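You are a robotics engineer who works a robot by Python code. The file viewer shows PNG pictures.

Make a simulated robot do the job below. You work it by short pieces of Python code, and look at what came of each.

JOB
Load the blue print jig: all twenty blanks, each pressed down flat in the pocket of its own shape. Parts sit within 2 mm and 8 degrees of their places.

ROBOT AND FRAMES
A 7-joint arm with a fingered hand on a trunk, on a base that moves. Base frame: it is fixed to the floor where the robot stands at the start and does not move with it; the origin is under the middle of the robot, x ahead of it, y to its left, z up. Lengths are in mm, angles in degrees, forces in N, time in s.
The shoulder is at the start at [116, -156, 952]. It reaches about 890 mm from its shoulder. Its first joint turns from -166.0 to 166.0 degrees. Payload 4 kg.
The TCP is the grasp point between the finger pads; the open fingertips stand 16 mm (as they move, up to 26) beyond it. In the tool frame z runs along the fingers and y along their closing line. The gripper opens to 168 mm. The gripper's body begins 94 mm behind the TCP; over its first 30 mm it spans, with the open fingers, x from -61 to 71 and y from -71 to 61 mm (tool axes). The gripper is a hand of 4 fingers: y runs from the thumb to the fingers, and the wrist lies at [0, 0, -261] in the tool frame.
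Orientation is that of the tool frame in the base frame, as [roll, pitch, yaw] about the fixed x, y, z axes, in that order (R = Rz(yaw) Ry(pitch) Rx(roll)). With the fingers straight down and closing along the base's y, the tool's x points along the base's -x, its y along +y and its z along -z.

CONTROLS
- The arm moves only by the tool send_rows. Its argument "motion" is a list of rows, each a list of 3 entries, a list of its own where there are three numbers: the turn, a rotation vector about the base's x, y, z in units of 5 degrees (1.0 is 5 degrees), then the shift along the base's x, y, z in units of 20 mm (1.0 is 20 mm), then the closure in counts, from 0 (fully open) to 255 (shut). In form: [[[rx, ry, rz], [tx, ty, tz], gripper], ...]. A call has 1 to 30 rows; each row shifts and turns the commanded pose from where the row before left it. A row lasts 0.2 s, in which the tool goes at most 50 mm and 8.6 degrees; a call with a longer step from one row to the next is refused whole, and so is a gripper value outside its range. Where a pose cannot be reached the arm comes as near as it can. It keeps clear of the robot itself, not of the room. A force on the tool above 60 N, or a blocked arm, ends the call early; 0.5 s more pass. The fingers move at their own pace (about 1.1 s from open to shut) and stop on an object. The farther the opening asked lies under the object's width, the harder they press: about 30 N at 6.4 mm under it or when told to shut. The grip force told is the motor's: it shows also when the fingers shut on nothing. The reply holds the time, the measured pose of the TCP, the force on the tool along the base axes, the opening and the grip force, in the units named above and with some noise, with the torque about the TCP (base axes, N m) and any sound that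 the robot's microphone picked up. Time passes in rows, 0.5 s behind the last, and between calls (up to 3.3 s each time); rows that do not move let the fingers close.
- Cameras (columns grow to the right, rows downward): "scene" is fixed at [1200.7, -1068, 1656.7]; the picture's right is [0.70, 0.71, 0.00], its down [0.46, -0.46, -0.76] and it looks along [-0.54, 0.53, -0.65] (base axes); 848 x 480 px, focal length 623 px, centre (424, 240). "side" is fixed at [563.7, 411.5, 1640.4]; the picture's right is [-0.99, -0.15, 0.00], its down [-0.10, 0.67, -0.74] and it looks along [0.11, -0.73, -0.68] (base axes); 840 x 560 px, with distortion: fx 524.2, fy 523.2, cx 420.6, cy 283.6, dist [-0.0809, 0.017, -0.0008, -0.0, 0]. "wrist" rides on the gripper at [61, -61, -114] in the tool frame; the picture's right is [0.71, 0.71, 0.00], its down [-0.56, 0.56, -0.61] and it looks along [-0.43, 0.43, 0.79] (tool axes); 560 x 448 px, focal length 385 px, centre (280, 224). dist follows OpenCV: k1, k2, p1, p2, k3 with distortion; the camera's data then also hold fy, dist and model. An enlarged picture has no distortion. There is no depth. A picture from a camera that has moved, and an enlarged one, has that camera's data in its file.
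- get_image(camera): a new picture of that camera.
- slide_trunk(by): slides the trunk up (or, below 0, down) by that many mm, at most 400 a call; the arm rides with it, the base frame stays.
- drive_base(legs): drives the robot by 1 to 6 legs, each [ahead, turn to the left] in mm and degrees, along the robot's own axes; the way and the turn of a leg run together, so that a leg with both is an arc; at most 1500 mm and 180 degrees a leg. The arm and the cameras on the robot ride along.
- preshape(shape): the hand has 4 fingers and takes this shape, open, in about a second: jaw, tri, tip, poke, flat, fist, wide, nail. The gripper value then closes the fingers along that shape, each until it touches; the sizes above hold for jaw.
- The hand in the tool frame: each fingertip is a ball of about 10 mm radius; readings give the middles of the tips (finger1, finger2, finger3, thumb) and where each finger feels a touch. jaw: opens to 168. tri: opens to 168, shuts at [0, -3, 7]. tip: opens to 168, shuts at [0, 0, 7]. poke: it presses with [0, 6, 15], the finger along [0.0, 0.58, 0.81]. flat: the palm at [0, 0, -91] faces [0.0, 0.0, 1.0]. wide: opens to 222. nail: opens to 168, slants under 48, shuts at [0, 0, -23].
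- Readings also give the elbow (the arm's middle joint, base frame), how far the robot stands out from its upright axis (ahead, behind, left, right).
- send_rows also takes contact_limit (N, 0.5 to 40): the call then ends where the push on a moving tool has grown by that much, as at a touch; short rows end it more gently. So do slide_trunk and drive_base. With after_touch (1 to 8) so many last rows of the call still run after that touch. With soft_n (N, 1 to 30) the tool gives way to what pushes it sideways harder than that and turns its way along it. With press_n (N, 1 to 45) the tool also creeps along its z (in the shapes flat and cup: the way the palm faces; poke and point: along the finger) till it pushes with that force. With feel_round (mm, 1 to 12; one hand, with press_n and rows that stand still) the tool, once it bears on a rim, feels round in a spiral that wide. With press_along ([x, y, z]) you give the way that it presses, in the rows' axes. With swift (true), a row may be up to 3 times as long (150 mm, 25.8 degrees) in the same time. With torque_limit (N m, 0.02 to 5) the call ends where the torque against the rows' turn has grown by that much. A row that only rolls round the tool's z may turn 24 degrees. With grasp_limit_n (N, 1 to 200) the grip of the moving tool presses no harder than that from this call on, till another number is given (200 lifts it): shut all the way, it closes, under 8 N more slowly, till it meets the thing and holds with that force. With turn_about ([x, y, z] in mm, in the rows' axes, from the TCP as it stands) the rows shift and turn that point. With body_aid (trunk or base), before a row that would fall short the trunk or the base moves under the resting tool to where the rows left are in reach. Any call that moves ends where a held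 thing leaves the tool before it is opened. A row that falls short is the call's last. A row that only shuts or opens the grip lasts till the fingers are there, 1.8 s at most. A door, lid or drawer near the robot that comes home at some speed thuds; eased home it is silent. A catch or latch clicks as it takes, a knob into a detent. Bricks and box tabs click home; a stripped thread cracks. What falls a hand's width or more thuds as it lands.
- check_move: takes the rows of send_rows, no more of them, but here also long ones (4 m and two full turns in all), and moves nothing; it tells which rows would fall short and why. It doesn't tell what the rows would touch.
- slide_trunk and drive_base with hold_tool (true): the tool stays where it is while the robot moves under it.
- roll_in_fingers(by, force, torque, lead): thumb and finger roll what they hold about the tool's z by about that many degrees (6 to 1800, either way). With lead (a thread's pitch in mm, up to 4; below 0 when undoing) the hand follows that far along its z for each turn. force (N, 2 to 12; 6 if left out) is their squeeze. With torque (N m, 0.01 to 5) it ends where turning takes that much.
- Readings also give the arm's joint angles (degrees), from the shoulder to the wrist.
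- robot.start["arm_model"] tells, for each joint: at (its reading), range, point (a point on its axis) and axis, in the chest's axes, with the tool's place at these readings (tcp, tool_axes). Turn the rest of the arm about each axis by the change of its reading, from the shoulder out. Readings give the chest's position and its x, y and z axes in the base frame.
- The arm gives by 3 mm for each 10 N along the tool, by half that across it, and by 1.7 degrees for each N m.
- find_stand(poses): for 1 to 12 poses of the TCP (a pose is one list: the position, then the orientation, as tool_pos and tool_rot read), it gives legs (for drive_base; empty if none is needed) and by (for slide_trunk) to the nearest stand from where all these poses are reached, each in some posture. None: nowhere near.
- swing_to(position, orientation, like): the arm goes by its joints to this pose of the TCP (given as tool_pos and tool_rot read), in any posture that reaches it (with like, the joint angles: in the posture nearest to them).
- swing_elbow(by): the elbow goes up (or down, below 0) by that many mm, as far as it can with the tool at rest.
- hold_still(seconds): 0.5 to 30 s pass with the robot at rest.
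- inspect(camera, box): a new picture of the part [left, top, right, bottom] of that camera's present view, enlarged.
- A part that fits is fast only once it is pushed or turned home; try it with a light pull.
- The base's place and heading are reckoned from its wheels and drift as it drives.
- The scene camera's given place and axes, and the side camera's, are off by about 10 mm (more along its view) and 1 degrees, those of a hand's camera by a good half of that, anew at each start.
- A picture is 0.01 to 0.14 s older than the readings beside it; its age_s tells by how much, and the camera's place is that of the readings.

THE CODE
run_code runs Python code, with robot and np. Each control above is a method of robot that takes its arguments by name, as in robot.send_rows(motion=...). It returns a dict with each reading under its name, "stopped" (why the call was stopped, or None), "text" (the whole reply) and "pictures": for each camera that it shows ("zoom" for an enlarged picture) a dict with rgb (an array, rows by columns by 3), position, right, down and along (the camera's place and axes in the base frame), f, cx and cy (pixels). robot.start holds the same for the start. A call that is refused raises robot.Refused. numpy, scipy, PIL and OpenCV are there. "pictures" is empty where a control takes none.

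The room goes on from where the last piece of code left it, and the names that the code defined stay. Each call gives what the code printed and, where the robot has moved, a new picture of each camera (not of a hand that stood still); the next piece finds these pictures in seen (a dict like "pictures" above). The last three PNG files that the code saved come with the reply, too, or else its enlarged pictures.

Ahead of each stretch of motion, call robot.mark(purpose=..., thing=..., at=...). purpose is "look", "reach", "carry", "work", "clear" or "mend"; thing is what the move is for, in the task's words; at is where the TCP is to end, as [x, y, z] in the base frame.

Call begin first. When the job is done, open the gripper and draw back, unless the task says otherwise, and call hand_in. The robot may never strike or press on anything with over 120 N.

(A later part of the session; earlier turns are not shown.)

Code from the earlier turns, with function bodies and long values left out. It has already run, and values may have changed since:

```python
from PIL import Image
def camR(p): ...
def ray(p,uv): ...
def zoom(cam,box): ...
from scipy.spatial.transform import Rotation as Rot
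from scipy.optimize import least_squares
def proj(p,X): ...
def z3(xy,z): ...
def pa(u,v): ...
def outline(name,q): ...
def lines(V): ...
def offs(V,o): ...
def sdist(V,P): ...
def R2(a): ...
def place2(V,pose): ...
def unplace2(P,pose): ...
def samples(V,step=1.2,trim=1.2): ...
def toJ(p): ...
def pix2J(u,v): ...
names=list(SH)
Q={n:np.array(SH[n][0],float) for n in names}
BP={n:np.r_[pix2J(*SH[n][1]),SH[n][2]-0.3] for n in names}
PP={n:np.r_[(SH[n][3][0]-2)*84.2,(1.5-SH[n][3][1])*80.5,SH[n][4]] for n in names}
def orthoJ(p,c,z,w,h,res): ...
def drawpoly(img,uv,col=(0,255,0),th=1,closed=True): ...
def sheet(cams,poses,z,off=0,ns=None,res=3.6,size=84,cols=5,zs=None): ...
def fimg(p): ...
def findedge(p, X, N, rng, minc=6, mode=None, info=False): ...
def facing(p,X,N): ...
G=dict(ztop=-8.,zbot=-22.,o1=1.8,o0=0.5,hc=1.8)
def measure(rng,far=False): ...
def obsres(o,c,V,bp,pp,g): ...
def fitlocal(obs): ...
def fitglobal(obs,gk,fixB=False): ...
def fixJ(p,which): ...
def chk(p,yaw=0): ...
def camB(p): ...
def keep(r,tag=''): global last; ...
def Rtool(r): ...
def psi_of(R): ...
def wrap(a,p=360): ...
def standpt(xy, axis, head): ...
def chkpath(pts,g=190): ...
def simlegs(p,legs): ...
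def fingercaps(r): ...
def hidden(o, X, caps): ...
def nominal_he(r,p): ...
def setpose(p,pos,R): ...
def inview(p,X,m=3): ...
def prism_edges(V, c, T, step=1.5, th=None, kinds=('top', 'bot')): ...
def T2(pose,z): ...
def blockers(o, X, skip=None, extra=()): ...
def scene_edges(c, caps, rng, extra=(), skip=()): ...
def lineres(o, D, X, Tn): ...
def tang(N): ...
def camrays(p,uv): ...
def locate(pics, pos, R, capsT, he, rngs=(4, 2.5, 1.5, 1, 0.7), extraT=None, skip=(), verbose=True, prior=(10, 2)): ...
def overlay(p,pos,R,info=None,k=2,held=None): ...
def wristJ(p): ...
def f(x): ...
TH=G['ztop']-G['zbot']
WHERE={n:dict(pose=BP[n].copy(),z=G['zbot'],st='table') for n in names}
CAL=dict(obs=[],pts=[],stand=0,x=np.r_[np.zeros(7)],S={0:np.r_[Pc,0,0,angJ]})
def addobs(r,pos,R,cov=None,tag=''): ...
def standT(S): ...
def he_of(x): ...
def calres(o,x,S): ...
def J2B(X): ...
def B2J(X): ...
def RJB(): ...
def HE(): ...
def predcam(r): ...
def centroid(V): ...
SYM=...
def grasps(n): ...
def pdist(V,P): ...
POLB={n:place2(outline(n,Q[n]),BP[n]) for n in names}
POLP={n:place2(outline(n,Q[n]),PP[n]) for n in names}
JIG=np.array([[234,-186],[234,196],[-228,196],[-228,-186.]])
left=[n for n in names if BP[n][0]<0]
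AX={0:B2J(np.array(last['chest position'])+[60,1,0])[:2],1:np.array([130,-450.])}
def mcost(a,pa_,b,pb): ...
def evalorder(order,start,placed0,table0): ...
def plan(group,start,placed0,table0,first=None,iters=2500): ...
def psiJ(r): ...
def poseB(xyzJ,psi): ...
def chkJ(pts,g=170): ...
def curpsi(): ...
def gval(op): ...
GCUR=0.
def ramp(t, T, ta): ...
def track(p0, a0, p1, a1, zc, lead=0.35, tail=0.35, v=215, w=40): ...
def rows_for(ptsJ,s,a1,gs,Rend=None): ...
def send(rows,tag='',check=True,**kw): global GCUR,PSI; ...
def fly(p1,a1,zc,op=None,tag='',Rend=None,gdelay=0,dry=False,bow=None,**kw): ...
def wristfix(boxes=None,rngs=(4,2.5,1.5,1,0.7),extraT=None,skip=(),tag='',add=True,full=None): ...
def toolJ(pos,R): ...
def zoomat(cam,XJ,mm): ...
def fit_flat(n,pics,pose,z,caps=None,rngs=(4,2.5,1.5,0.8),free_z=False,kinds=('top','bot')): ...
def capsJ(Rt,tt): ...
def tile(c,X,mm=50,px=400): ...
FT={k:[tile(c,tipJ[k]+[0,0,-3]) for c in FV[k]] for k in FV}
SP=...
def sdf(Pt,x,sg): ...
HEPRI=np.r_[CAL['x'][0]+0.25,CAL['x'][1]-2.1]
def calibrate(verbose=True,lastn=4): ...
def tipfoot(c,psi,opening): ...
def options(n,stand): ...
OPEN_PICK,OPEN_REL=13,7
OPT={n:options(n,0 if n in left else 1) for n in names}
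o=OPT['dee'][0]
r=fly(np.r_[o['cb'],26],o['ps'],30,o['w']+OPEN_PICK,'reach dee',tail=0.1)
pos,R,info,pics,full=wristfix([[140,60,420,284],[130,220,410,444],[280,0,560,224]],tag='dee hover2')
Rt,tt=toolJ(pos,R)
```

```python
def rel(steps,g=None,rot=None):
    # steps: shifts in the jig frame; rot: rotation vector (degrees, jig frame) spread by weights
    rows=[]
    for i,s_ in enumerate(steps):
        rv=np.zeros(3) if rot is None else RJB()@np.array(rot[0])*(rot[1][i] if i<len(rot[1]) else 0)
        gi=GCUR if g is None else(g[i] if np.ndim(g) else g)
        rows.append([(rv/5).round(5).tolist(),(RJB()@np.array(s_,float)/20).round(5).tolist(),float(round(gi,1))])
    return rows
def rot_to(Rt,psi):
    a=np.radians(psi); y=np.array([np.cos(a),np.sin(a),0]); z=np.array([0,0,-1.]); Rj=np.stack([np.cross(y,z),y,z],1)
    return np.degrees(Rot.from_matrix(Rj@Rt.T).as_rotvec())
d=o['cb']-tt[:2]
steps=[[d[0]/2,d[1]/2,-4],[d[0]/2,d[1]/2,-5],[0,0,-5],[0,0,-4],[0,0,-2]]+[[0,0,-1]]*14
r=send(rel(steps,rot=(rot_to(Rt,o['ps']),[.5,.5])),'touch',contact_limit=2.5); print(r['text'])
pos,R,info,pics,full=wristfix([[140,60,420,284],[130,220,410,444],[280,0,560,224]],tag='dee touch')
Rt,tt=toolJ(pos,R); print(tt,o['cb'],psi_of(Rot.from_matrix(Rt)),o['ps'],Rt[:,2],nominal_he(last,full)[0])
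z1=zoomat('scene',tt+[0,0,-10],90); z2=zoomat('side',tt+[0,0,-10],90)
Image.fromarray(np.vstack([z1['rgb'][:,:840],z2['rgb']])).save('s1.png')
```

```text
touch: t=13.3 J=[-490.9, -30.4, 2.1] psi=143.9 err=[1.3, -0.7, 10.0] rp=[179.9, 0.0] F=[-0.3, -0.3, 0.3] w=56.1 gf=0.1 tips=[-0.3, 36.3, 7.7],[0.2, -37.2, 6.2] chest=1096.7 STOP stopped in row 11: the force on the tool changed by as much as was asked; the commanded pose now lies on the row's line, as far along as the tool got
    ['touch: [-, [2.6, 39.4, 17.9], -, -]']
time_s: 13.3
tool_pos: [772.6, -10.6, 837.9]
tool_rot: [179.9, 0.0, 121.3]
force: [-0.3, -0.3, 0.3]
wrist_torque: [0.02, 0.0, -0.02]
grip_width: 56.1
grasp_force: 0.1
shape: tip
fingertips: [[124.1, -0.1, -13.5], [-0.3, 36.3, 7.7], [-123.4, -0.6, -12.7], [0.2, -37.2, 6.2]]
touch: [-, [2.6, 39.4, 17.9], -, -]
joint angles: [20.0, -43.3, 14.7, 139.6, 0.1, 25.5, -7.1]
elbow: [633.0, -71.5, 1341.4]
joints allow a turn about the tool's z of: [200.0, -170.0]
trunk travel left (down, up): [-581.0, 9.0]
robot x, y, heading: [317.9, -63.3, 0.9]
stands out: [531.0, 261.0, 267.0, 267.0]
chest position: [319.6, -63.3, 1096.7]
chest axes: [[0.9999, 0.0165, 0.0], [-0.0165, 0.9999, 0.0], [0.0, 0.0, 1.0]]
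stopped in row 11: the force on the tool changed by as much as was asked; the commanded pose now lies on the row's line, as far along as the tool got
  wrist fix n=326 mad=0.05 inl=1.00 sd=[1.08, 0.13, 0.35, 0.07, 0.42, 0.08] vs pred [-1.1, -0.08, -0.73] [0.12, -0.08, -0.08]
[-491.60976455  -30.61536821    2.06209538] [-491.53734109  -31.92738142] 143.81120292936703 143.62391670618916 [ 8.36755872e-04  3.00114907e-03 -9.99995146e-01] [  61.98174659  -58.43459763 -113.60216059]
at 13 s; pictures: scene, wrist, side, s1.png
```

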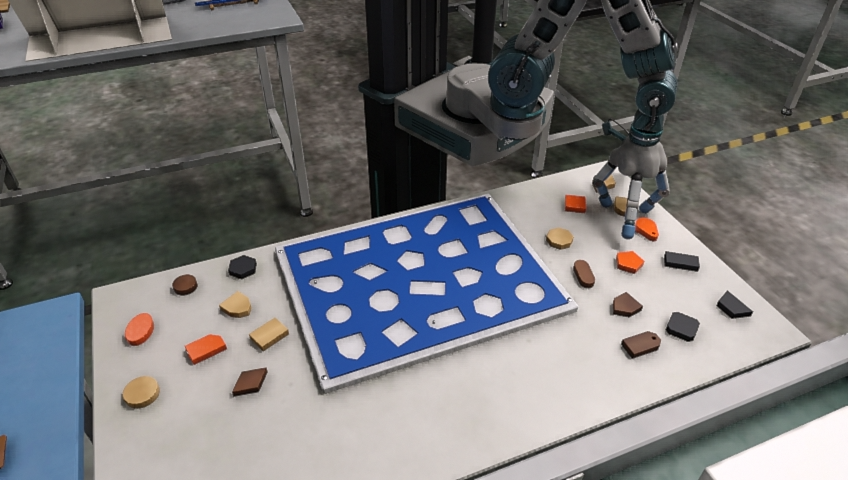

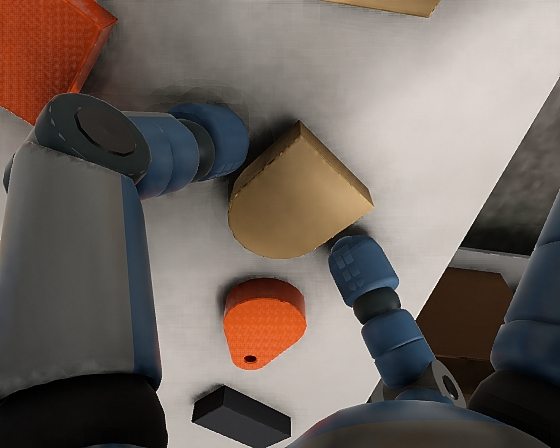

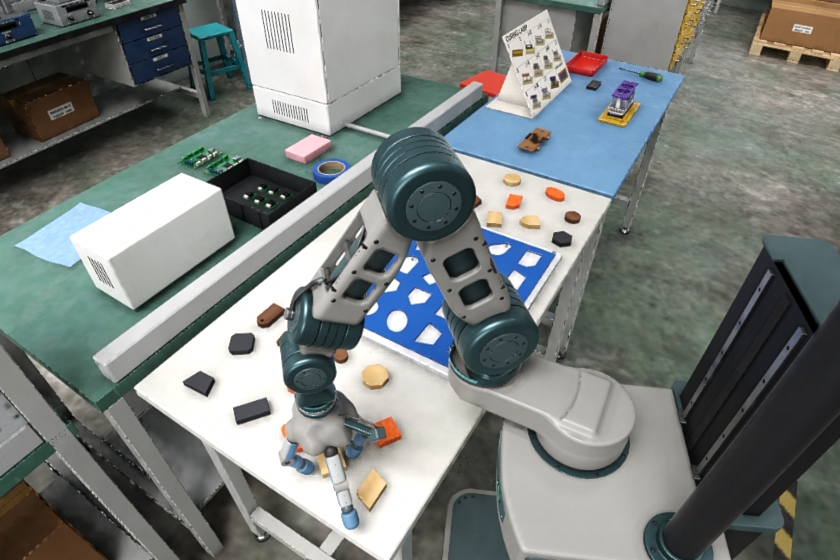

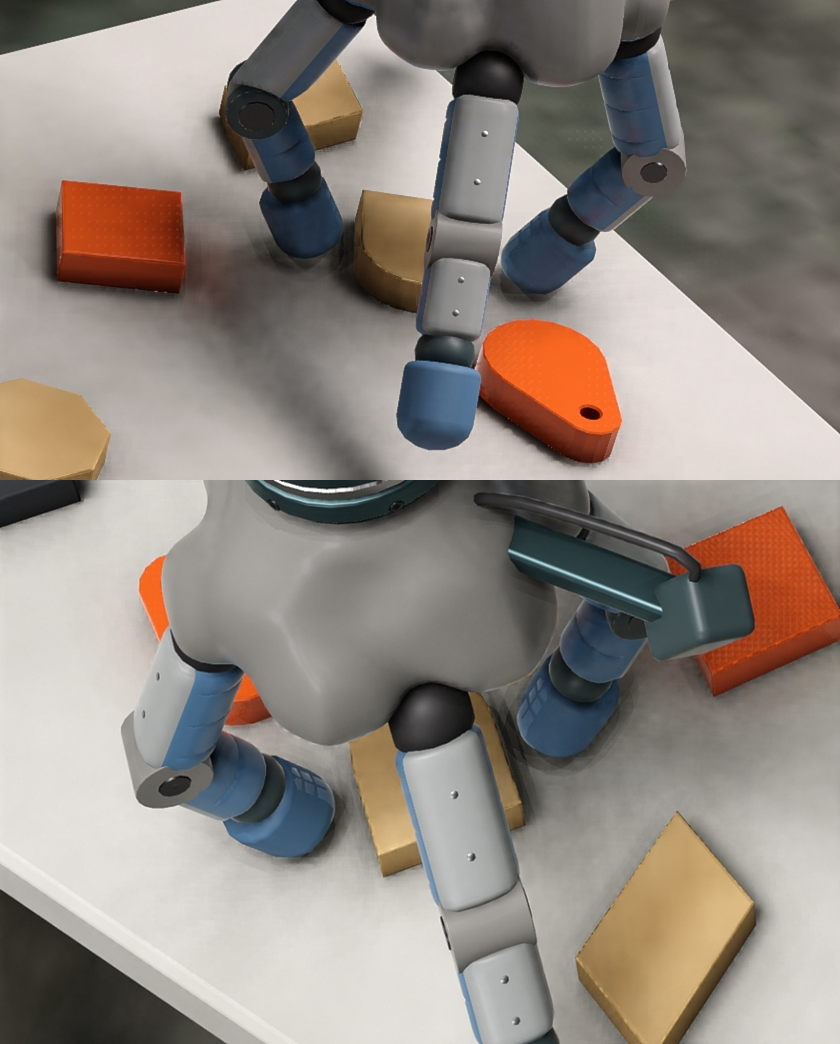

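```python
HEZ=-3.3
def calibrate(verbose=True,lastn=4):
    ks=sorted(CAL['S']); x0=np.r_[CAL['x'],np.concatenate([CAL['S'][k] for k in ks])]
    def f(x):
        out=[(x[:2]-HEPRI)/0.5,[(x[2]-HEZ)/0.05],x[3:6]/0.6,[x[6]/4]]
        S={k:x[7+6*i:13+6*i] for i,k in enumerate(ks)}
        for k in ks: out+=[S[k][3:5]/0.1,(S[k]-CAL['S'][k])*1e-3]
        for o in CAL['obs']:
            a,b=calres(o,x,S[o['stand']]); w=o.get('w',1); out+=[a/0.6*w,b/0.15*w]
        return np.concatenate(out)
    s=least_squares(f,x0,loss='soft_l1',f_scale=2); x=s.x
    CAL['x']=x[:7]
    for i,k in enumerate(ks): CAL['S'][k]=x[7+6*i:13+6*i]
    if verbose:
        print('  he',np.round(x[:7],2).tolist(),'S',np.round(x[-6:],2).tolist())
        for o in CAL['obs'][-lastn:]:
            a,b=calres(o,CAL['x'],CAL['S'][o['stand']]); print('    ',o['tag'],np.round(a,2),np.round(b,2))
calibrate(); Rt,tt=toolJ(pos,R); print(tt); ZTOUCH=tt[2]
robot.mark(purpose='reach',thing='D-shaped blank',at=last['tool_pos'])
r=send(rel([[0,0,0]]*2,g=255),'pinch',check=False,grasp_limit_n=10); print(r['text'])
def fit_held(n,pics,T,caps,rngs=(2.5,1.5,0.8,0.5),sig=(2,2,1,2,2,3),kinds=('top','bot')):
    # T=(R,t): pose of the blank in the frame of the pictures' cameras
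    V=outline(n,Q[n]); R0,t0=T; x=np.zeros(6)
    def TT(y): return R0@Rot.from_rotvec(np.radians(y[3:])).as_matrix(),t0+R0@y[:3]
    for rng in rngs:
        R_,t_=TT(x); E=[]
        for c in pics:
            for kind,X,N in prism_edges(V,c,(R_,t_),0.8,kinds=kinds):
                Xw,Nw=X@R_.T+t_,N@R_.T; m=inview(c,Xw,6)&~hidden(np.array(c['position']),Xw,caps)
                if m.sum()<2: continue
                uv,ok,st=findedge(c,Xw[m],Nw[m],rng,5)
                if ok.any(): E.append((np.array(c['position']),ray(c,uv[ok]),X[m][ok],tang(N[m][ok]),c,uv[ok]))
        def f(y):
            R_,t_=TT(y); return np.concatenate([lineres(e[0],e[1],e[2]@R_.T+t_,e[3]@R_.T) for e in E]+[y/np.array(sig)*0.25])
        s=least_squares(f,x,loss='cauchy',f_scale=max(0.12,rng/6)); x=s.x
    rr=f(x)[:-6]; sd=np.sqrt(np.diag(np.linalg.inv(s.jac.T@s.jac)))*0.3
    return TT(x),dict(x=x,n=len(rr),mad=round(float(1.48*np.median(np.abs(rr))),2),inl=round(float((np.abs(rr)<.3).mean()),2),sd=np.round(sd,2).tolist(),E=E)
def fingercaps(r):
    caps=[]
    for k,t in enumerate(np.array(r['fingertips'],float)):
        u=np.array([[1,0],[0,1],[-1,0],[0,-1]][k],float)
        b=np.array([44.,-92]); e=np.array([t[:2]@u+2.5,t[2]-1]); d=e-b; L=np.linalg.norm(d)
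        h=np.sqrt(max(58.5**2-L*L/4,0)); kn=b+d/2+h*np.array([d[1],-d[0]])/L
        B_=np.r_[b[0]*u,b[1]];K=np.r_[kn[0]*u,kn[1]]
        caps+=[(B_,K,19.),(K,np.r_[e[0]*u,e[1]],14.)]
    caps.append((np.array([0,0,-125.]),np.array([0,0,-260.]),50.))
    return caps
pos,R,info,pics,full=wristfix([[160,70,400,262],[130,220,410,444],[0,0,280,224],[280,0,560,224]],skip=('dee',),tag='dee pinch')
Rt,tt=toolJ(pos,R); print(tt)
zs_=[zoomat('scene',tt+[0,0,-10],90),zoomat('side',tt+[0,0,-10],90)]
wc=setpose(pics[0],pos,R)
for ps in([wc],[wc]+zs_):
    Tb,hi=fit_held('dee',ps,T2(BP['dee'],G['zbot']),capsJ(Rt,tt)); print(np.round(hi['x'],2),{k:v for k,v in hi.items() if k not in'xE'})
im=overlay(pics[0],pos,R,None,1.5,held=('dee',Tb))
Image.fromarray(np.vstack([im,zs_[1]['rgb']])).save('s1.png')
```

```text
he [-1.48, -5.41, -3.3, 0.27, 0.01, -0.22, -5.37] S [612.91, -473.36, 841.03, 0.01, 0.05, -112.56]
     stand [ 0.16 -0.02  0.3 ] [-0.03 -0.01  0.07]
     dee hover [-0.95 -0.6   0.02] [ 0.01  0.06 -0.1 ]
     dee hover2 [0.32 0.16 0.02] [ 0.1  -0.02  0.11]
     dee touch [ 0.28  0.42 -0.34] [-0.09 -0.06 -0.06]
[-491.6453293   -30.62566422   -3.27436717]
pinch: t=15.0 J=[-491.2, -30.3, -3.8] psi=143.9 err=[0.0, 0.0, -0.2] rp=[179.9, 0.0] F=[-0.8, 0.1, -0.1] w=40.6 gf=10.1 tips=[-0.4, 27.1, 6.3],[1.1, -29.0, 6.3] chest=1096.7
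    ['touch: [-, [-0.6, 20.1, 5.3], -, [0.4, -22.2, 5.8]]']
time_s: 15.0
tool_pos: [772.6, -10.6, 837.7]
tool_rot: [179.9, 0.0, 121.3]
force: [-0.8, 0.1, -0.1]
mean force: [0.29, -0.11, 0.47]
wrist_torque: [0.0, -0.01, 0.01]
grip_width: 40.6
grasp_force: 10.1
shape: tip
fingertips: [[109.6, 0.5, -1.7], [-0.4, 27.1, 6.3], [-109.9, -0.1, -1.6], [1.1, -29.0, 6.3]]
touch: [-, [-0.6, 20.1, 5.3], -, [0.4, -22.2, 5.8]]
joint angles: [20.0, -43.3, 14.8, 139.6, 0.1, 25.5, -7.1]
elbow: [633.0, -71.5, 1341.4]
joints allow a turn about the tool's z of: [200.0, -170.0]
trunk travel left (down, up): [-581.0, 9.0]
robot x, y, heading: [317.9, -63.3, 0.9]
stands out: [525.0, 261.0, 267.0, 267.0]
chest position: [319.7, -63.3, 1096.7]
chest axes: [[0.9999, 0.0165, 0.0], [-0.0165, 0.9999, 0.0], [0.0, 0.0, 1.0]]
  wrist fix n=122 mad=0.05 inl=0.99 sd=[1.56, 0.26, 0.68, 0.16, 0.6, 0.12] vs pred [-0.4, -0.33, -0.43] [0.11, 0.03, -0.02]
[-491.57762103  -30.81557129   -3.38717876]
[-0.12 -0.21  0.6   0.01  0.14  0.02] {'n': 132, 'mad': 0.02, 'inl': 1.0, 'sd': [0.11, 0.18, 0.23, 0.71, 0.43, 0.23]}
[-0.07 -0.12  0.46  0.2   0.18  0.08] {'n': 177, 'mad': 0.03, 'inl': 0.97, 'sd': [0.05, 0.08, 0.08, 0.43, 0.26, 0.21]}
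at 15 s; pictures: scene, wrist, side, s1.png
```

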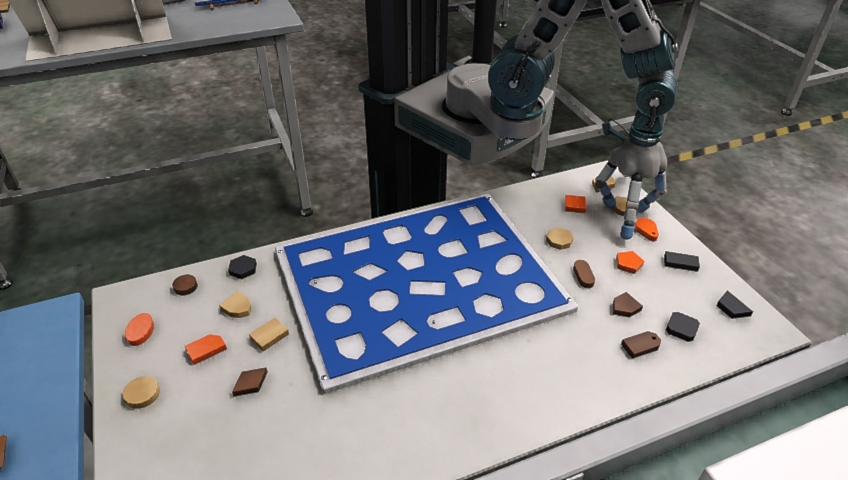

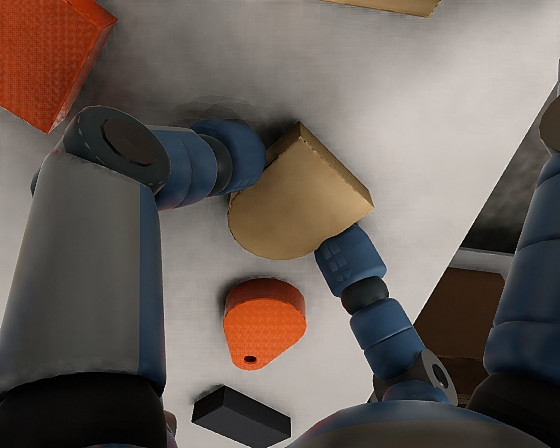

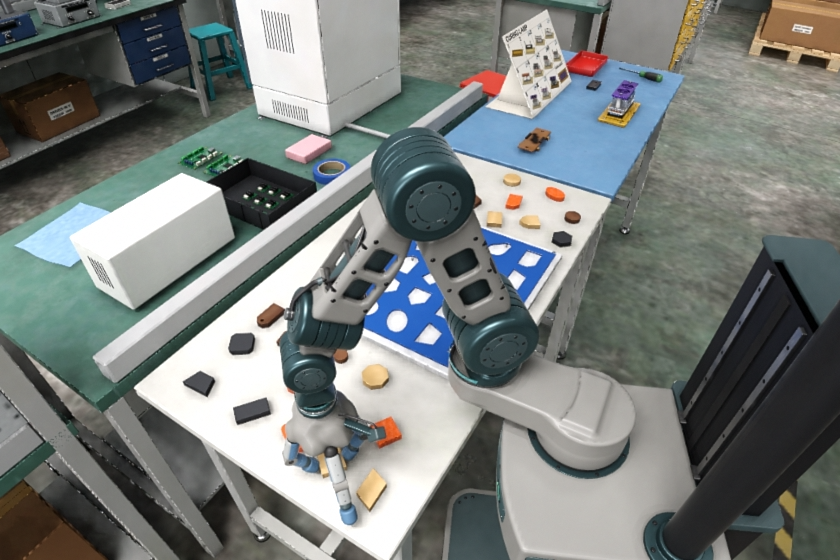

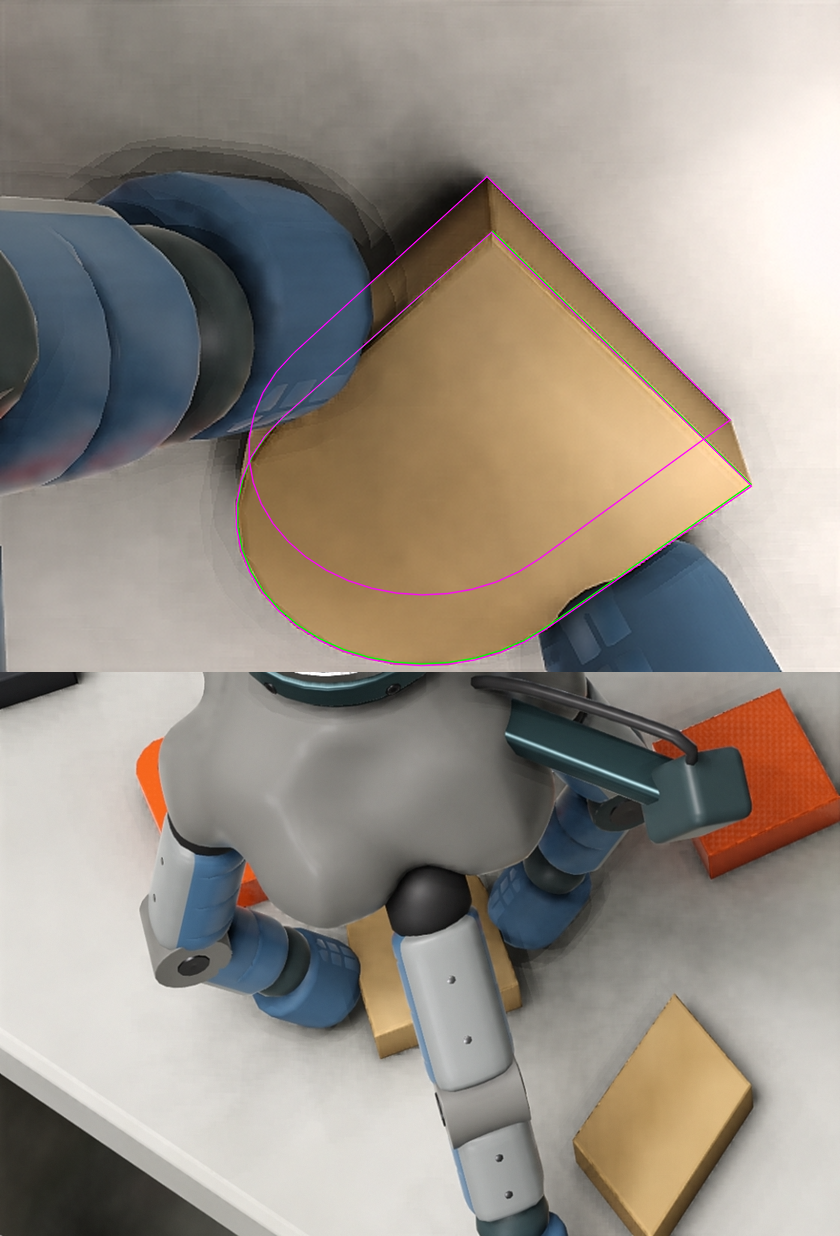

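```python
r=send(rel([[0,0,0]]*3,g=gval(o['w']-3.5)),'pinch2',check=False,grasp_limit_n=200); print(r['fingertips'],r.get('touch'))
```

```text
pinch2: t=15.7 J=[-491.2, -30.3, -3.8] psi=143.9 err=[0.0, 0.0, 0.0] rp=[179.9, 0.0] F=[0.2, 0.3, -0.3] w=40.5 gf=9.6 tips=[-0.4, 27.1, 6.3],[1.1, -29.0, 6.3] chest=1096.7
    ['touch: [-, [0.5, 19.5, 5.5], -, [0.1, -21.6, 6.0]]']
[[98.7, 0.3, 3.6], [-0.4, 27.1, 6.3], [-98.9, -0.1, 3.4], [1.1, -29.0, 6.3]] [None, [0.5, 19.5, 5.5], None, [0.1, -21.6, 6.0]]
at 16 s; pictures: scene, wrist, side
```

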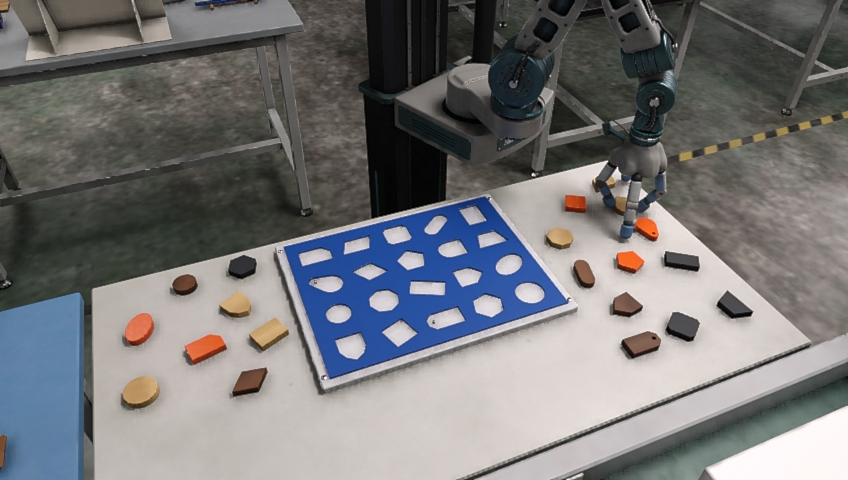

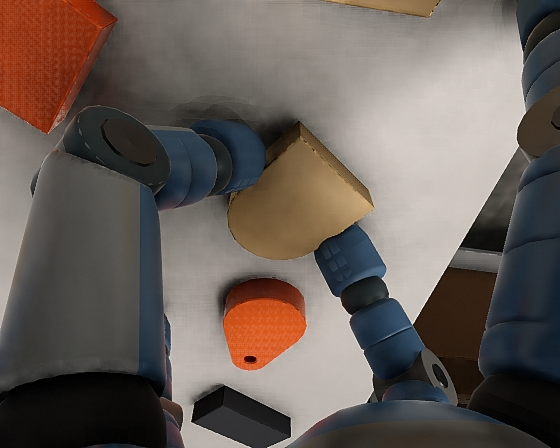

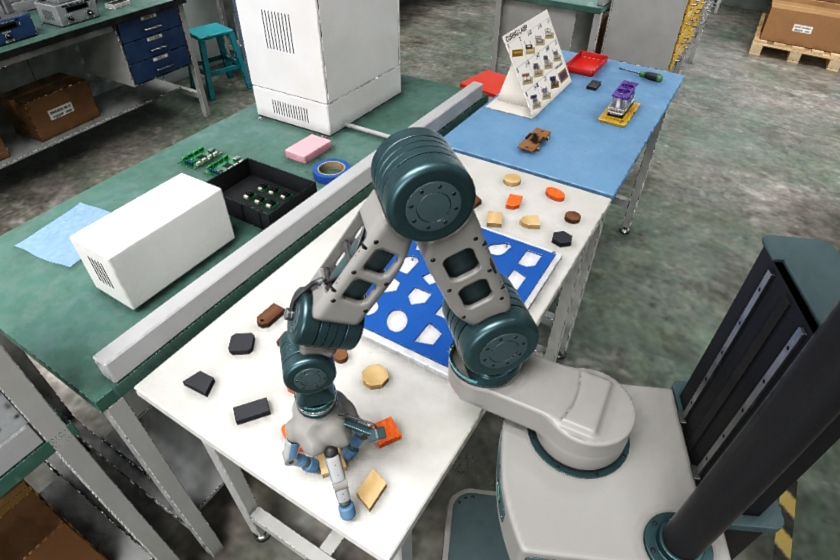

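```python
def inhand(Tb,Rt,tt): return Rt.T@Tb[0],Rt.T@(Tb[1]-tt)
def tool_for(H,pose,z,level=True):
    Rb,tb=T2(pose,z); R_=Rb@H[0].T; return R_,tb-R_@H[1]
HELD=inhand(Tb,Rt,tt); WHERE['dee']['st']='held'
Rg,tg=tool_for(HELD,o['pp'],6); a1=o['ps']+o['d']; a1+=wrap(psi_of(Rot.from_matrix(Rg))-a1)
robot.mark(purpose='carry',thing='D-shaped blank',at=J2B(tg-[0,0,7]).round(0).tolist())
r=fly(tg,a1,62,None,'carry dee'); print(r['fingertips'],r.get('touch'),tg,a1)
```

```text
carry dee: t=19.2 J=[-85.1, -34.5, 22.0] psi=89.7 err=[0.7, 2.9, -0.9] rp=[180.0, -0.1] F=[0.0, -0.7, 0.4] w=40.5 gf=10.7 tips=[-0.4, 27.1, 6.3],[1.1, -29.0, 6.3] chest=1095.4
    ['touch: [-, [-0.4, 20.7, 5.6], -, [0.0, -22.0, 6.1]]']
[[96.0, -0.3, 5.1], [-0.4, 27.1, 6.3], [-97.6, -0.1, 4.7], [1.1, -29.0, 6.3]] [None, [-0.4, 20.7, 5.6], None, [0.0, -22.0, 6.1]] [-82.13019116 -34.04151401  22.88434361] 89.9800383751674
at 19 s; pictures: scene, wrist, side
```

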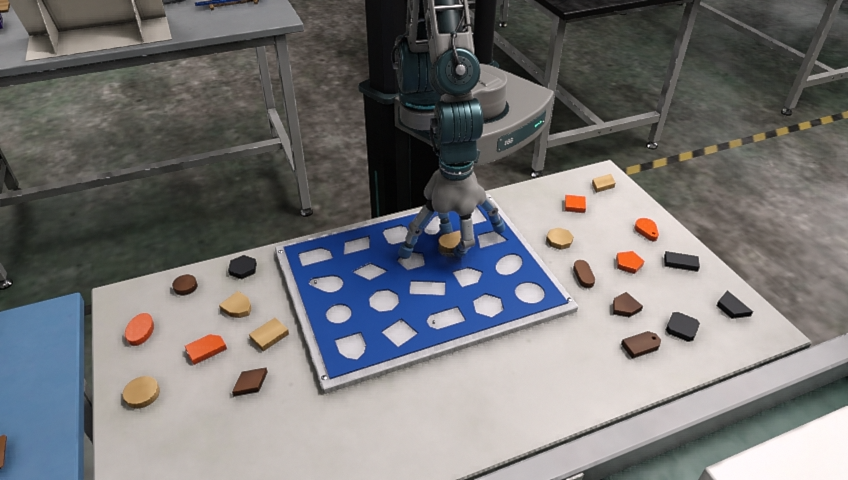

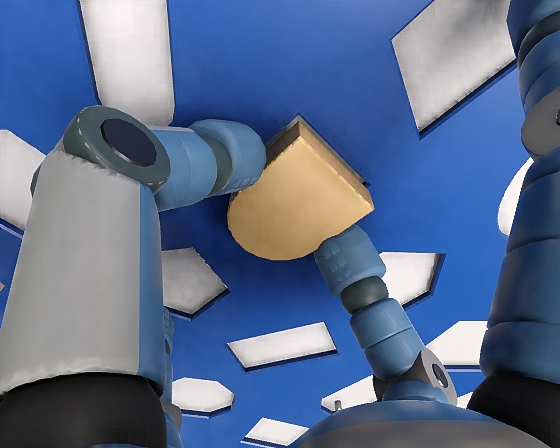

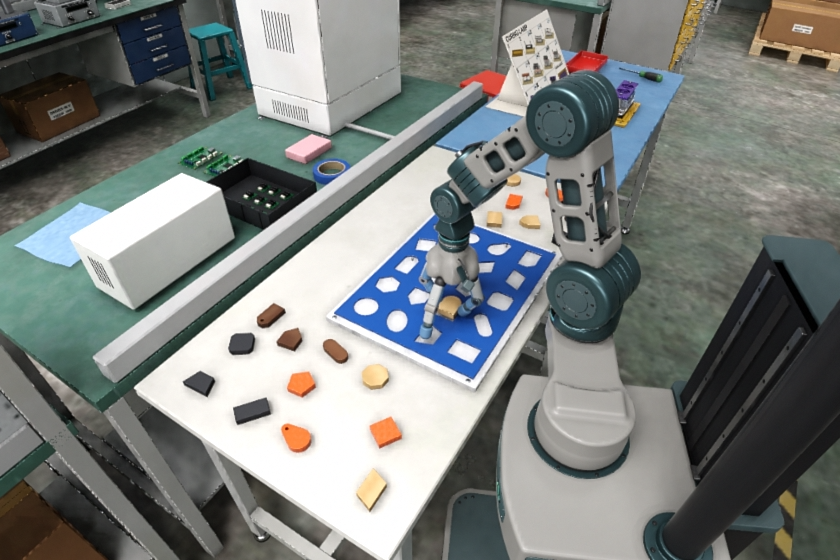

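```python
def heldbox(n,T,c,m=14):
    V=outline(n,Q[n]); X=np.vstack([z3(V,z)@T[0].T+T[1] for z in(0,TH)]); u=proj(c,X); lo=u.min(0)-m; hi=u.max(0)+m
    w=max(hi[0]-lo[0],(hi[1]-lo[1])*1.25); cx,cy=(lo+hi)/2; return [cx-w/2,cy-w/2.5,cx+w/2,cy+w/2.5]
def hovercheck(n,pp,fixed=True,show=True):
    global HELD
    pos,R,info,pics,full=wristfix([[0,0,280,224],[280,0,560,224],[140,224,420,448]],extraT=(n,HELD),tag=n+' over')
    Rt,tt=toolJ(pos,R); T=(Rt@HELD[0],Rt@HELD[1]+tt); caps=capsJ(Rt,tt)
    wc=setpose(zoom('wrist',heldbox(n,T,setpose(full,pos,R))),pos,R)
    T1,h1=fit_held(n,[wc],T,caps,rngs=(4,2.5,1.5,0.8,0.5)); fx=[]
    def rep(T,h,lab):
        yaw=np.degrees(np.arctan2(T[0][1,0],T[0][0,0]))
        print(f"  {lab}: off={np.round(T[1][:2]-pp[:2],2).tolist()} z={T[1][2]:.2f} dyaw={wrap(yaw-pp[2]):.2f} tilt={np.round(np.degrees(T[0][:2,2]),2).tolist()} n={h['n']} mad={h['mad']} inl={h['inl']} moved={np.round(h['x'],1).tolist()}")
    rep(T1,h1,'wrist')
    if fixed:
        fx=[zoomat('scene',T1[1]+[0,0,6],85),zoomat('side',T1[1]+[0,0,6],85)]
        T1,h1=fit_held(n,[wc]+fx,T1,caps,rngs=(0.8,0.5)); rep(T1,h1,'all  ')
    HELD=inhand(T1,Rt,tt)
    if show:
        ims=[overlay(wc,pos,R,None,1,held=(n,T1))]
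        for c in fx:
            t=tile(c,T1[1]+[0,0,6],90,224); ims.append(overlay(t,t['position'],camR(t),None,1,held=(n,T1)))
        Image.fromarray(np.hstack([ims[0],np.vstack(ims[1:])]) if fx else ims[0]).save('s1.png')
    return Rt,tt,T1,full
Rt,tt,Tb,full=hovercheck('dee',o['pp']); calibrate(lastn=7); print(tt,nominal_he(last,full)[0])
```

```text
wrist fix n=167 mad=0.03 inl=0.98 sd=[0.34, 0.35, 0.32, 0.12, 0.12, 0.05] vs pred [2.48, -0.62, 0.92] [-0.06, 0.02, 0.15]
  wrist: off=[-1.56, -1.87] z=7.20 dyaw=-2.41 tilt=[-2.5, -0.64] n=142 mad=0.09 inl=0.92 moved=[-0.5, -0.5, 0.6, 0.7, -2.8, -2.2]
  all  : off=[-1.53, -1.61] z=7.04 dyaw=-1.12 tilt=[-0.91, -0.07] n=265 mad=0.17 inl=0.78 moved=[0.0, 0.3, -0.2, -0.6, 1.6, 1.3]
  he [-2.06, -5.12, -3.3, 0.23, -0.03, -0.23, -7.44] S [613.8, -472.7, 841.36, 0.04, 0.06, -112.56]
     stand [ 0.43  0.1  -0.3 ] [-0.06 -0.    0.05]
     dee hover [-0.96 -0.45  0.05] [ 0.02  0.08 -0.11]
     dee hover2 [0.39 0.18 0.04] [0.12 0.   0.1 ]
     dee touch [ 0.35  0.43 -0.27] [-0.08 -0.04 -0.07]
     dee pinch [ 0.15  0.44 -0.18] [-0.   -0.1  -0.04]
     dee over [-0.56 -0.8   0.77] [0.09 0.03 0.13]
[-83.11466938 -35.4185074   23.47936796] [  60.54021504  -61.20344148 -114.69451214]
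at 19 s; pictures: s1.png
```

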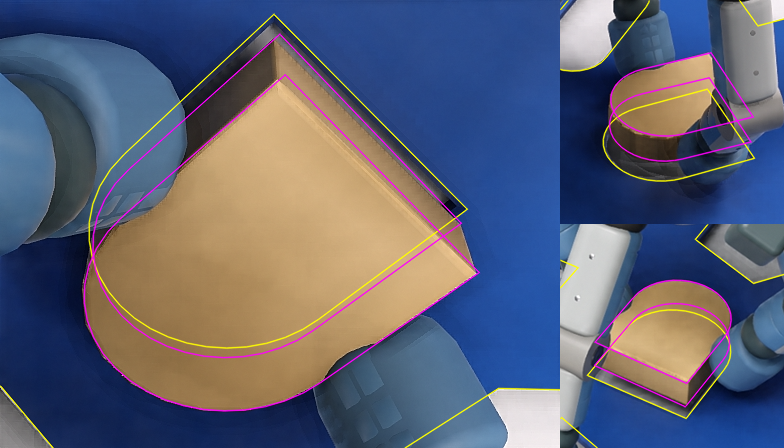

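```python
WARM={n:n not in('hexagon','bar','trapezoid','chamsq') for n in names}
def fit_held(n,pics,T,caps,stages=((3,('top',)),(1.2,('top',)),(0.6,('top','bot')),(0.4,('top','bot'))),sig=(2,2,0.7,1,1,3)):
    V=outline(n,Q[n]); R0,t0=T; x=np.zeros(6)
    def TT(y): return R0@Rot.from_rotvec(np.radians(y[3:])).as_matrix(),t0+R0@y[:3]
    for rng,kinds in stages:
        R_,t_=TT(x); E=[]
        for c in pics:
            for kind,X,N in prism_edges(V,c,(R_,t_),0.8,kinds=kinds):
                Xw,Nw=X@R_.T+t_,N@R_.T; m=inview(c,Xw,6)&~hidden(np.array(c['position']),Xw,caps)&~blockers(np.array(c['position']),Xw,n)
                if m.sum()<2: continue
                uv,ok,st,ci,co=findedge(c,Xw[m],Nw[m],rng,4,mode=[-.7,0,.7] if WARM[n] else [.3,.3,.8],info=True)
                ch=(ci[:,0]-ci[:,2])/(ci[:,0]+ci[:,2]+10)
                ok&=(ch>0.06) if WARM[n] else (np.abs(ch)<0.2)
                if ok.any(): E.append((np.array(c['position']),ray(c,uv[ok]),X[m][ok],tang(N[m][ok]),c,uv[ok]))
        sg=np.array(sig,float)
        if len(kinds)==1: sg[2:5]*=0.3
        def f(y):
            R_,t_=TT(y); return np.concatenate([lineres(e[0],e[1],e[2]@R_.T+t_,e[3]@R_.T) for e in E]+[y/sg*0.25])
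        s=least_squares(f,x,loss='cauchy',f_scale=max(0.12,rng/6)); x=s.x
    rr=f(x)[:-6]; sd=np.sqrt(np.diag(np.linalg.inv(s.jac.T@s.jac)))*0.3
    return TT(x),dict(x=x,n=len(rr),mad=round(float(1.48*np.median(np.abs(rr))),2),inl=round(float((np.abs(rr)<.3).mean()),2),sd=np.round(sd,2).tolist(),E=E)
def hovercheck(n,pp,fixed=True,show=True,add=True):
    global HELD
    pos,R,info,pics,full=wristfix([[0,0,280,224],[280,0,560,224],[140,224,420,448]],extraT=(n,HELD),tag=n+' over',add=add)
    Rt,tt=toolJ(pos,R); T=(Rt@HELD[0],Rt@HELD[1]+tt); caps=capsJ(Rt,tt)
    wc=setpose(zoom('wrist',heldbox(n,T,setpose(full,pos,R))),pos,R)
    T1,h1=fit_held(n,[wc],T,caps); fx=[]
    def rep(T,h,lab):
        yaw=np.degrees(np.arctan2(T[0][1,0],T[0][0,0]))
        print(f"  {lab}: off={np.round(T[1][:2]-pp[:2],2).tolist()} z={T[1][2]:.2f} dyaw={wrap(yaw-pp[2]):.2f} tilt={np.round(np.degrees(T[0][:2,2]),2).tolist()} n={h['n']} mad={h['mad']} inl={h['inl']} moved={np.round(h['x'],1).tolist()}")
    rep(T1,h1,'wrist')
    if fixed:
        fx=[zoomat('scene',T1[1]+[0,0,6],85),zoomat('side',T1[1]+[0,0,6],85)]
        T1,h1=fit_held(n,[wc]+fx,T1,caps,stages=((1,('top',)),(0.6,('top','bot')),(0.4,('top','bot'))),sig=(2,2,3,3,3,3)); rep(T1,h1,'all  ')
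    HELD=inhand(T1,Rt,tt)
    if show:
        ims=[overlay(wc,pos,R,None,1,held=(n,T1))]
        for c in fx:
            t=tile(c,T1[1]+[0,0,6],90,224); ims.append(overlay(t,t['position'],camR(t),None,1,held=(n,T1)))
        Image.fromarray(np.hstack([ims[0],np.vstack(ims[1:])]) if fx else ims[0]).save('s1.png')
    return Rt,tt,T1,full
Rb_,tb_=T2(o['pp'],6); HELD=(Rg.T@Rb_,Rg.T@(tb_-tg))
Rt,tt,Tb,full=hovercheck('dee',o['pp'],add=False); print(tt,HELD[1])
```

```text
wrist fix n=161 mad=0.03 inl=0.98 sd=[0.35, 0.37, 0.33, 0.12, 0.12, 0.05] vs pred [1.26, -0.21, 0.93] [-0.07, 0.07, 0.13]
  wrist: off=[-0.92, -1.37] z=6.66 dyaw=-0.21 tilt=[0.35, 0.17] n=127 mad=0.03 inl=1.0 moved=[0.8, 0.4, 0.2, -0.1, -0.0, -0.0]
  all  : off=[-0.98, -1.42] z=6.73 dyaw=-0.34 tilt=[0.21, 0.05] n=303 mad=0.08 inl=0.99 moved=[-0.1, -0.1, 0.1, 0.1, -0.1, -0.1]
[-83.75531751 -35.80200924  23.39872644] [-1.8261591  -0.49537297 16.66396794]
at 19 s; pictures: s1.png
```

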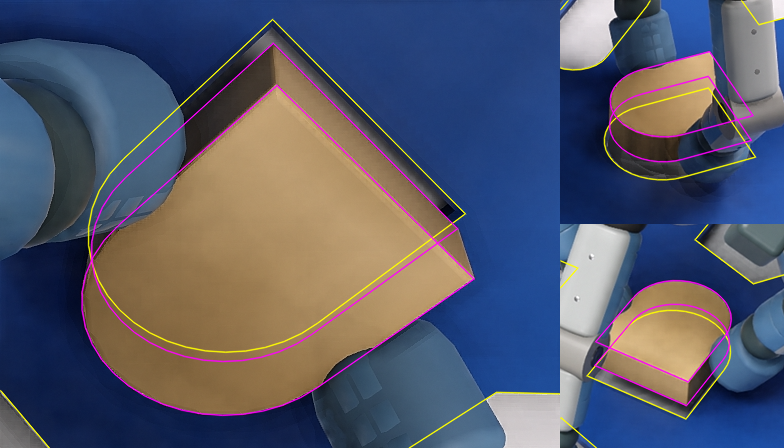

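```python
def lower(n,pp,Rt,tt,Tb,zend=-2.5,lim=2.5):
    Rg,tg=tool_for(HELD,pp,Tb[1][2]); rv=np.degrees(Rot.from_matrix(Rg@Rt.T).as_rotvec()); d=tg-tt; z=Tb[1][2]
    k=max(z-2.0,0.6); steps=[[d[0]*.5,d[1]*.5,-k*.25],[d[0]*.5,d[1]*.5,-k*.35],[0,0,-k*.4]]
    steps+=[[0,0,-0.9]]*int(np.ceil((z-k-zend)/0.9))
    return send(rel(steps,rot=(rv,[.5,.5])),'lower '+n,check=False,contact_limit=lim)
r=lower('dee',o['pp'],Rt,tt,Tb); print(r['fingertips'])
Rt,tt,Tb,full=hovercheck('dee',o['pp']); print(tt,HELD[1],nominal_he(last,full)[0])
```

```text
lower dee: t=21.1 J=[-81.4, -32.5, 17.4] psi=89.7 err=[0.4, -2.2, 4.9] rp=[179.9, -0.1] F=[0.7, -0.3, 1.4] w=40.4 gf=10.8 tips=[-0.4, 27.1, 6.3],[1.1, -29.0, 6.3] chest=1095.3 STOP stopped in row 7: the force on the tool changed by as much as was asked; the commanded pose now lies on the row's line, as far along as the tool got
    ['touch: [-, [-0.8, 20.5, 7.3], -, [1.0, -22.2, 5.8]]']
[[96.0, -0.3, 5.1], [-0.4, 27.1, 6.3], [-97.6, -0.1, 4.7], [1.1, -29.0, 6.3]]
  wrist fix n=148 mad=0.03 inl=0.99 sd=[0.49, 0.39, 0.34, 0.14, 0.17, 0.07] vs pred [0.08, -0.17, -0.97] [-0.06, 0.03, 0.16]
  wrist: off=[0.83, 1.27] z=0.46 dyaw=-0.20 tilt=[0.24, -0.09] n=124 mad=0.02 inl=1.0 moved=[0.1, -0.0, -0.1, 0.0, 0.1, 0.1]
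  all  : off=[0.83, 1.27] z=0.54 dyaw=-0.21 tilt=[0.35, 0.17] n=291 mad=0.07 inl=0.99 moved=[0.0, 0.0, 0.1, -0.3, 0.1, -0.0]
[-82.02958684 -33.12765288  17.21897733] [-1.90313567 -0.50622052 16.67647372] [  62.31794862  -60.13074912 -112.79652606]
at 21 s; pictures: scene, wrist, side, s1.png
```

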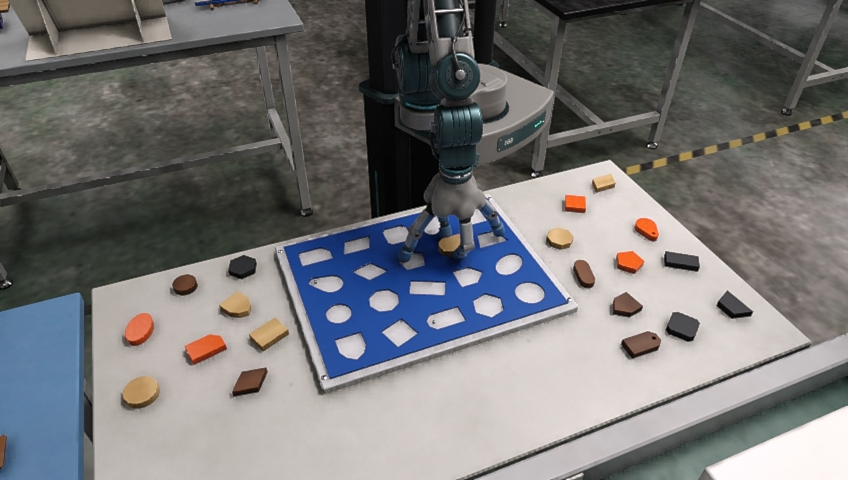

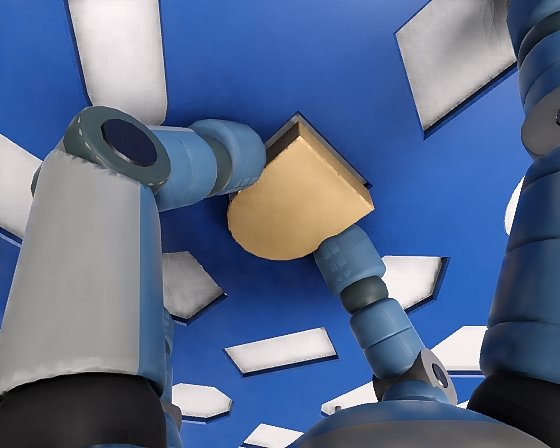

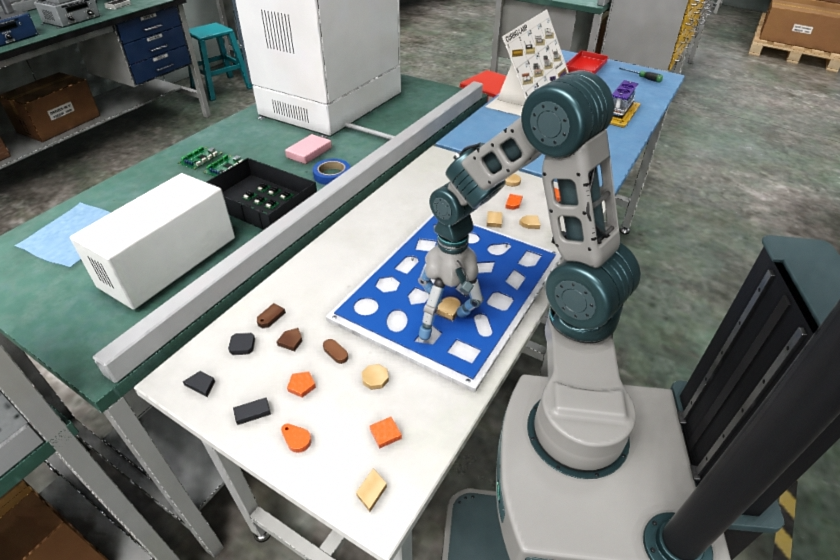

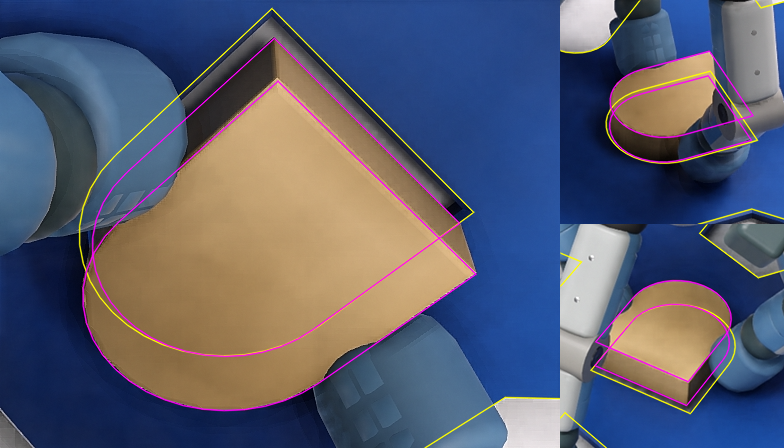

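```python
def nudge(n,pp,Rt,tt,Tb,gain=1.0,dz=0.0):
    Rg,tg=tool_for(HELD,pp,Tb[1][2]); d=(tg-tt)*gain
    yaw=np.degrees(np.arctan2(Tb[0][1,0],Tb[0][0,0])); dy=wrap(pp[2]-yaw); dy=dy if abs(dy)>0.5 and n not in('disc','coin') else 0
    d=(np.r_[pp[:2],0]-np.r_[Tb[1][:2],0])*gain
    print('  nudge',np.round(d,2),dy)
    return send(rel([[d[0]/2,d[1]/2,dz/2]]*2,rot=([0,0,dy],[.5,.5])),'nudge '+n,check=False)
r=nudge('dee',o['pp'],Rt,tt,Tb,dz=0.2)
Rt,tt,Tb,full=hovercheck('dee',o['pp'],fixed=False,show=False); print(tt,HELD[1],nominal_he(last,full)[0])
```

```text
nudge [-0.83 -1.27  0.  ] 0
nudge dee: t=21.9 J=[-82.7, -34.2, 18.0] psi=89.7 err=[-0.2, 0.5, 0.4] rp=[179.9, -0.1] F=[0.3, 0.0, 1.1] w=40.2 gf=6.4 tips=[-0.4, 27.1, 6.3],[1.1, -29.0, 6.3] chest=1095.3
    ['touch: [-, [-0.3, 21.5, 7.3], -, [-0.4, -21.7, 6.1]]']
  wrist fix n=143 mad=0.03 inl=0.99 sd=[0.49, 0.42, 0.33, 0.15, 0.17, 0.07] vs pred [0.73, -0.37, -1.19] [-0.04, 0.01, 0.15]
  wrist: off=[0.28, -0.45] z=0.63 dyaw=-0.20 tilt=[0.25, 0.37] n=123 mad=0.02 inl=1.0 moved=[-0.0, 0.2, -0.3, -0.2, -0.1, 0.0]
[-82.57744078 -35.01784434  17.65330005] [-1.89164491 -0.34208622 17.02504079] [  60.82113553  -60.58724946 -111.49993128]
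at 22 s; pictures: scene, wrist, side, 227_zoom.png, 228_zoom.png, 229_zoom.png
```

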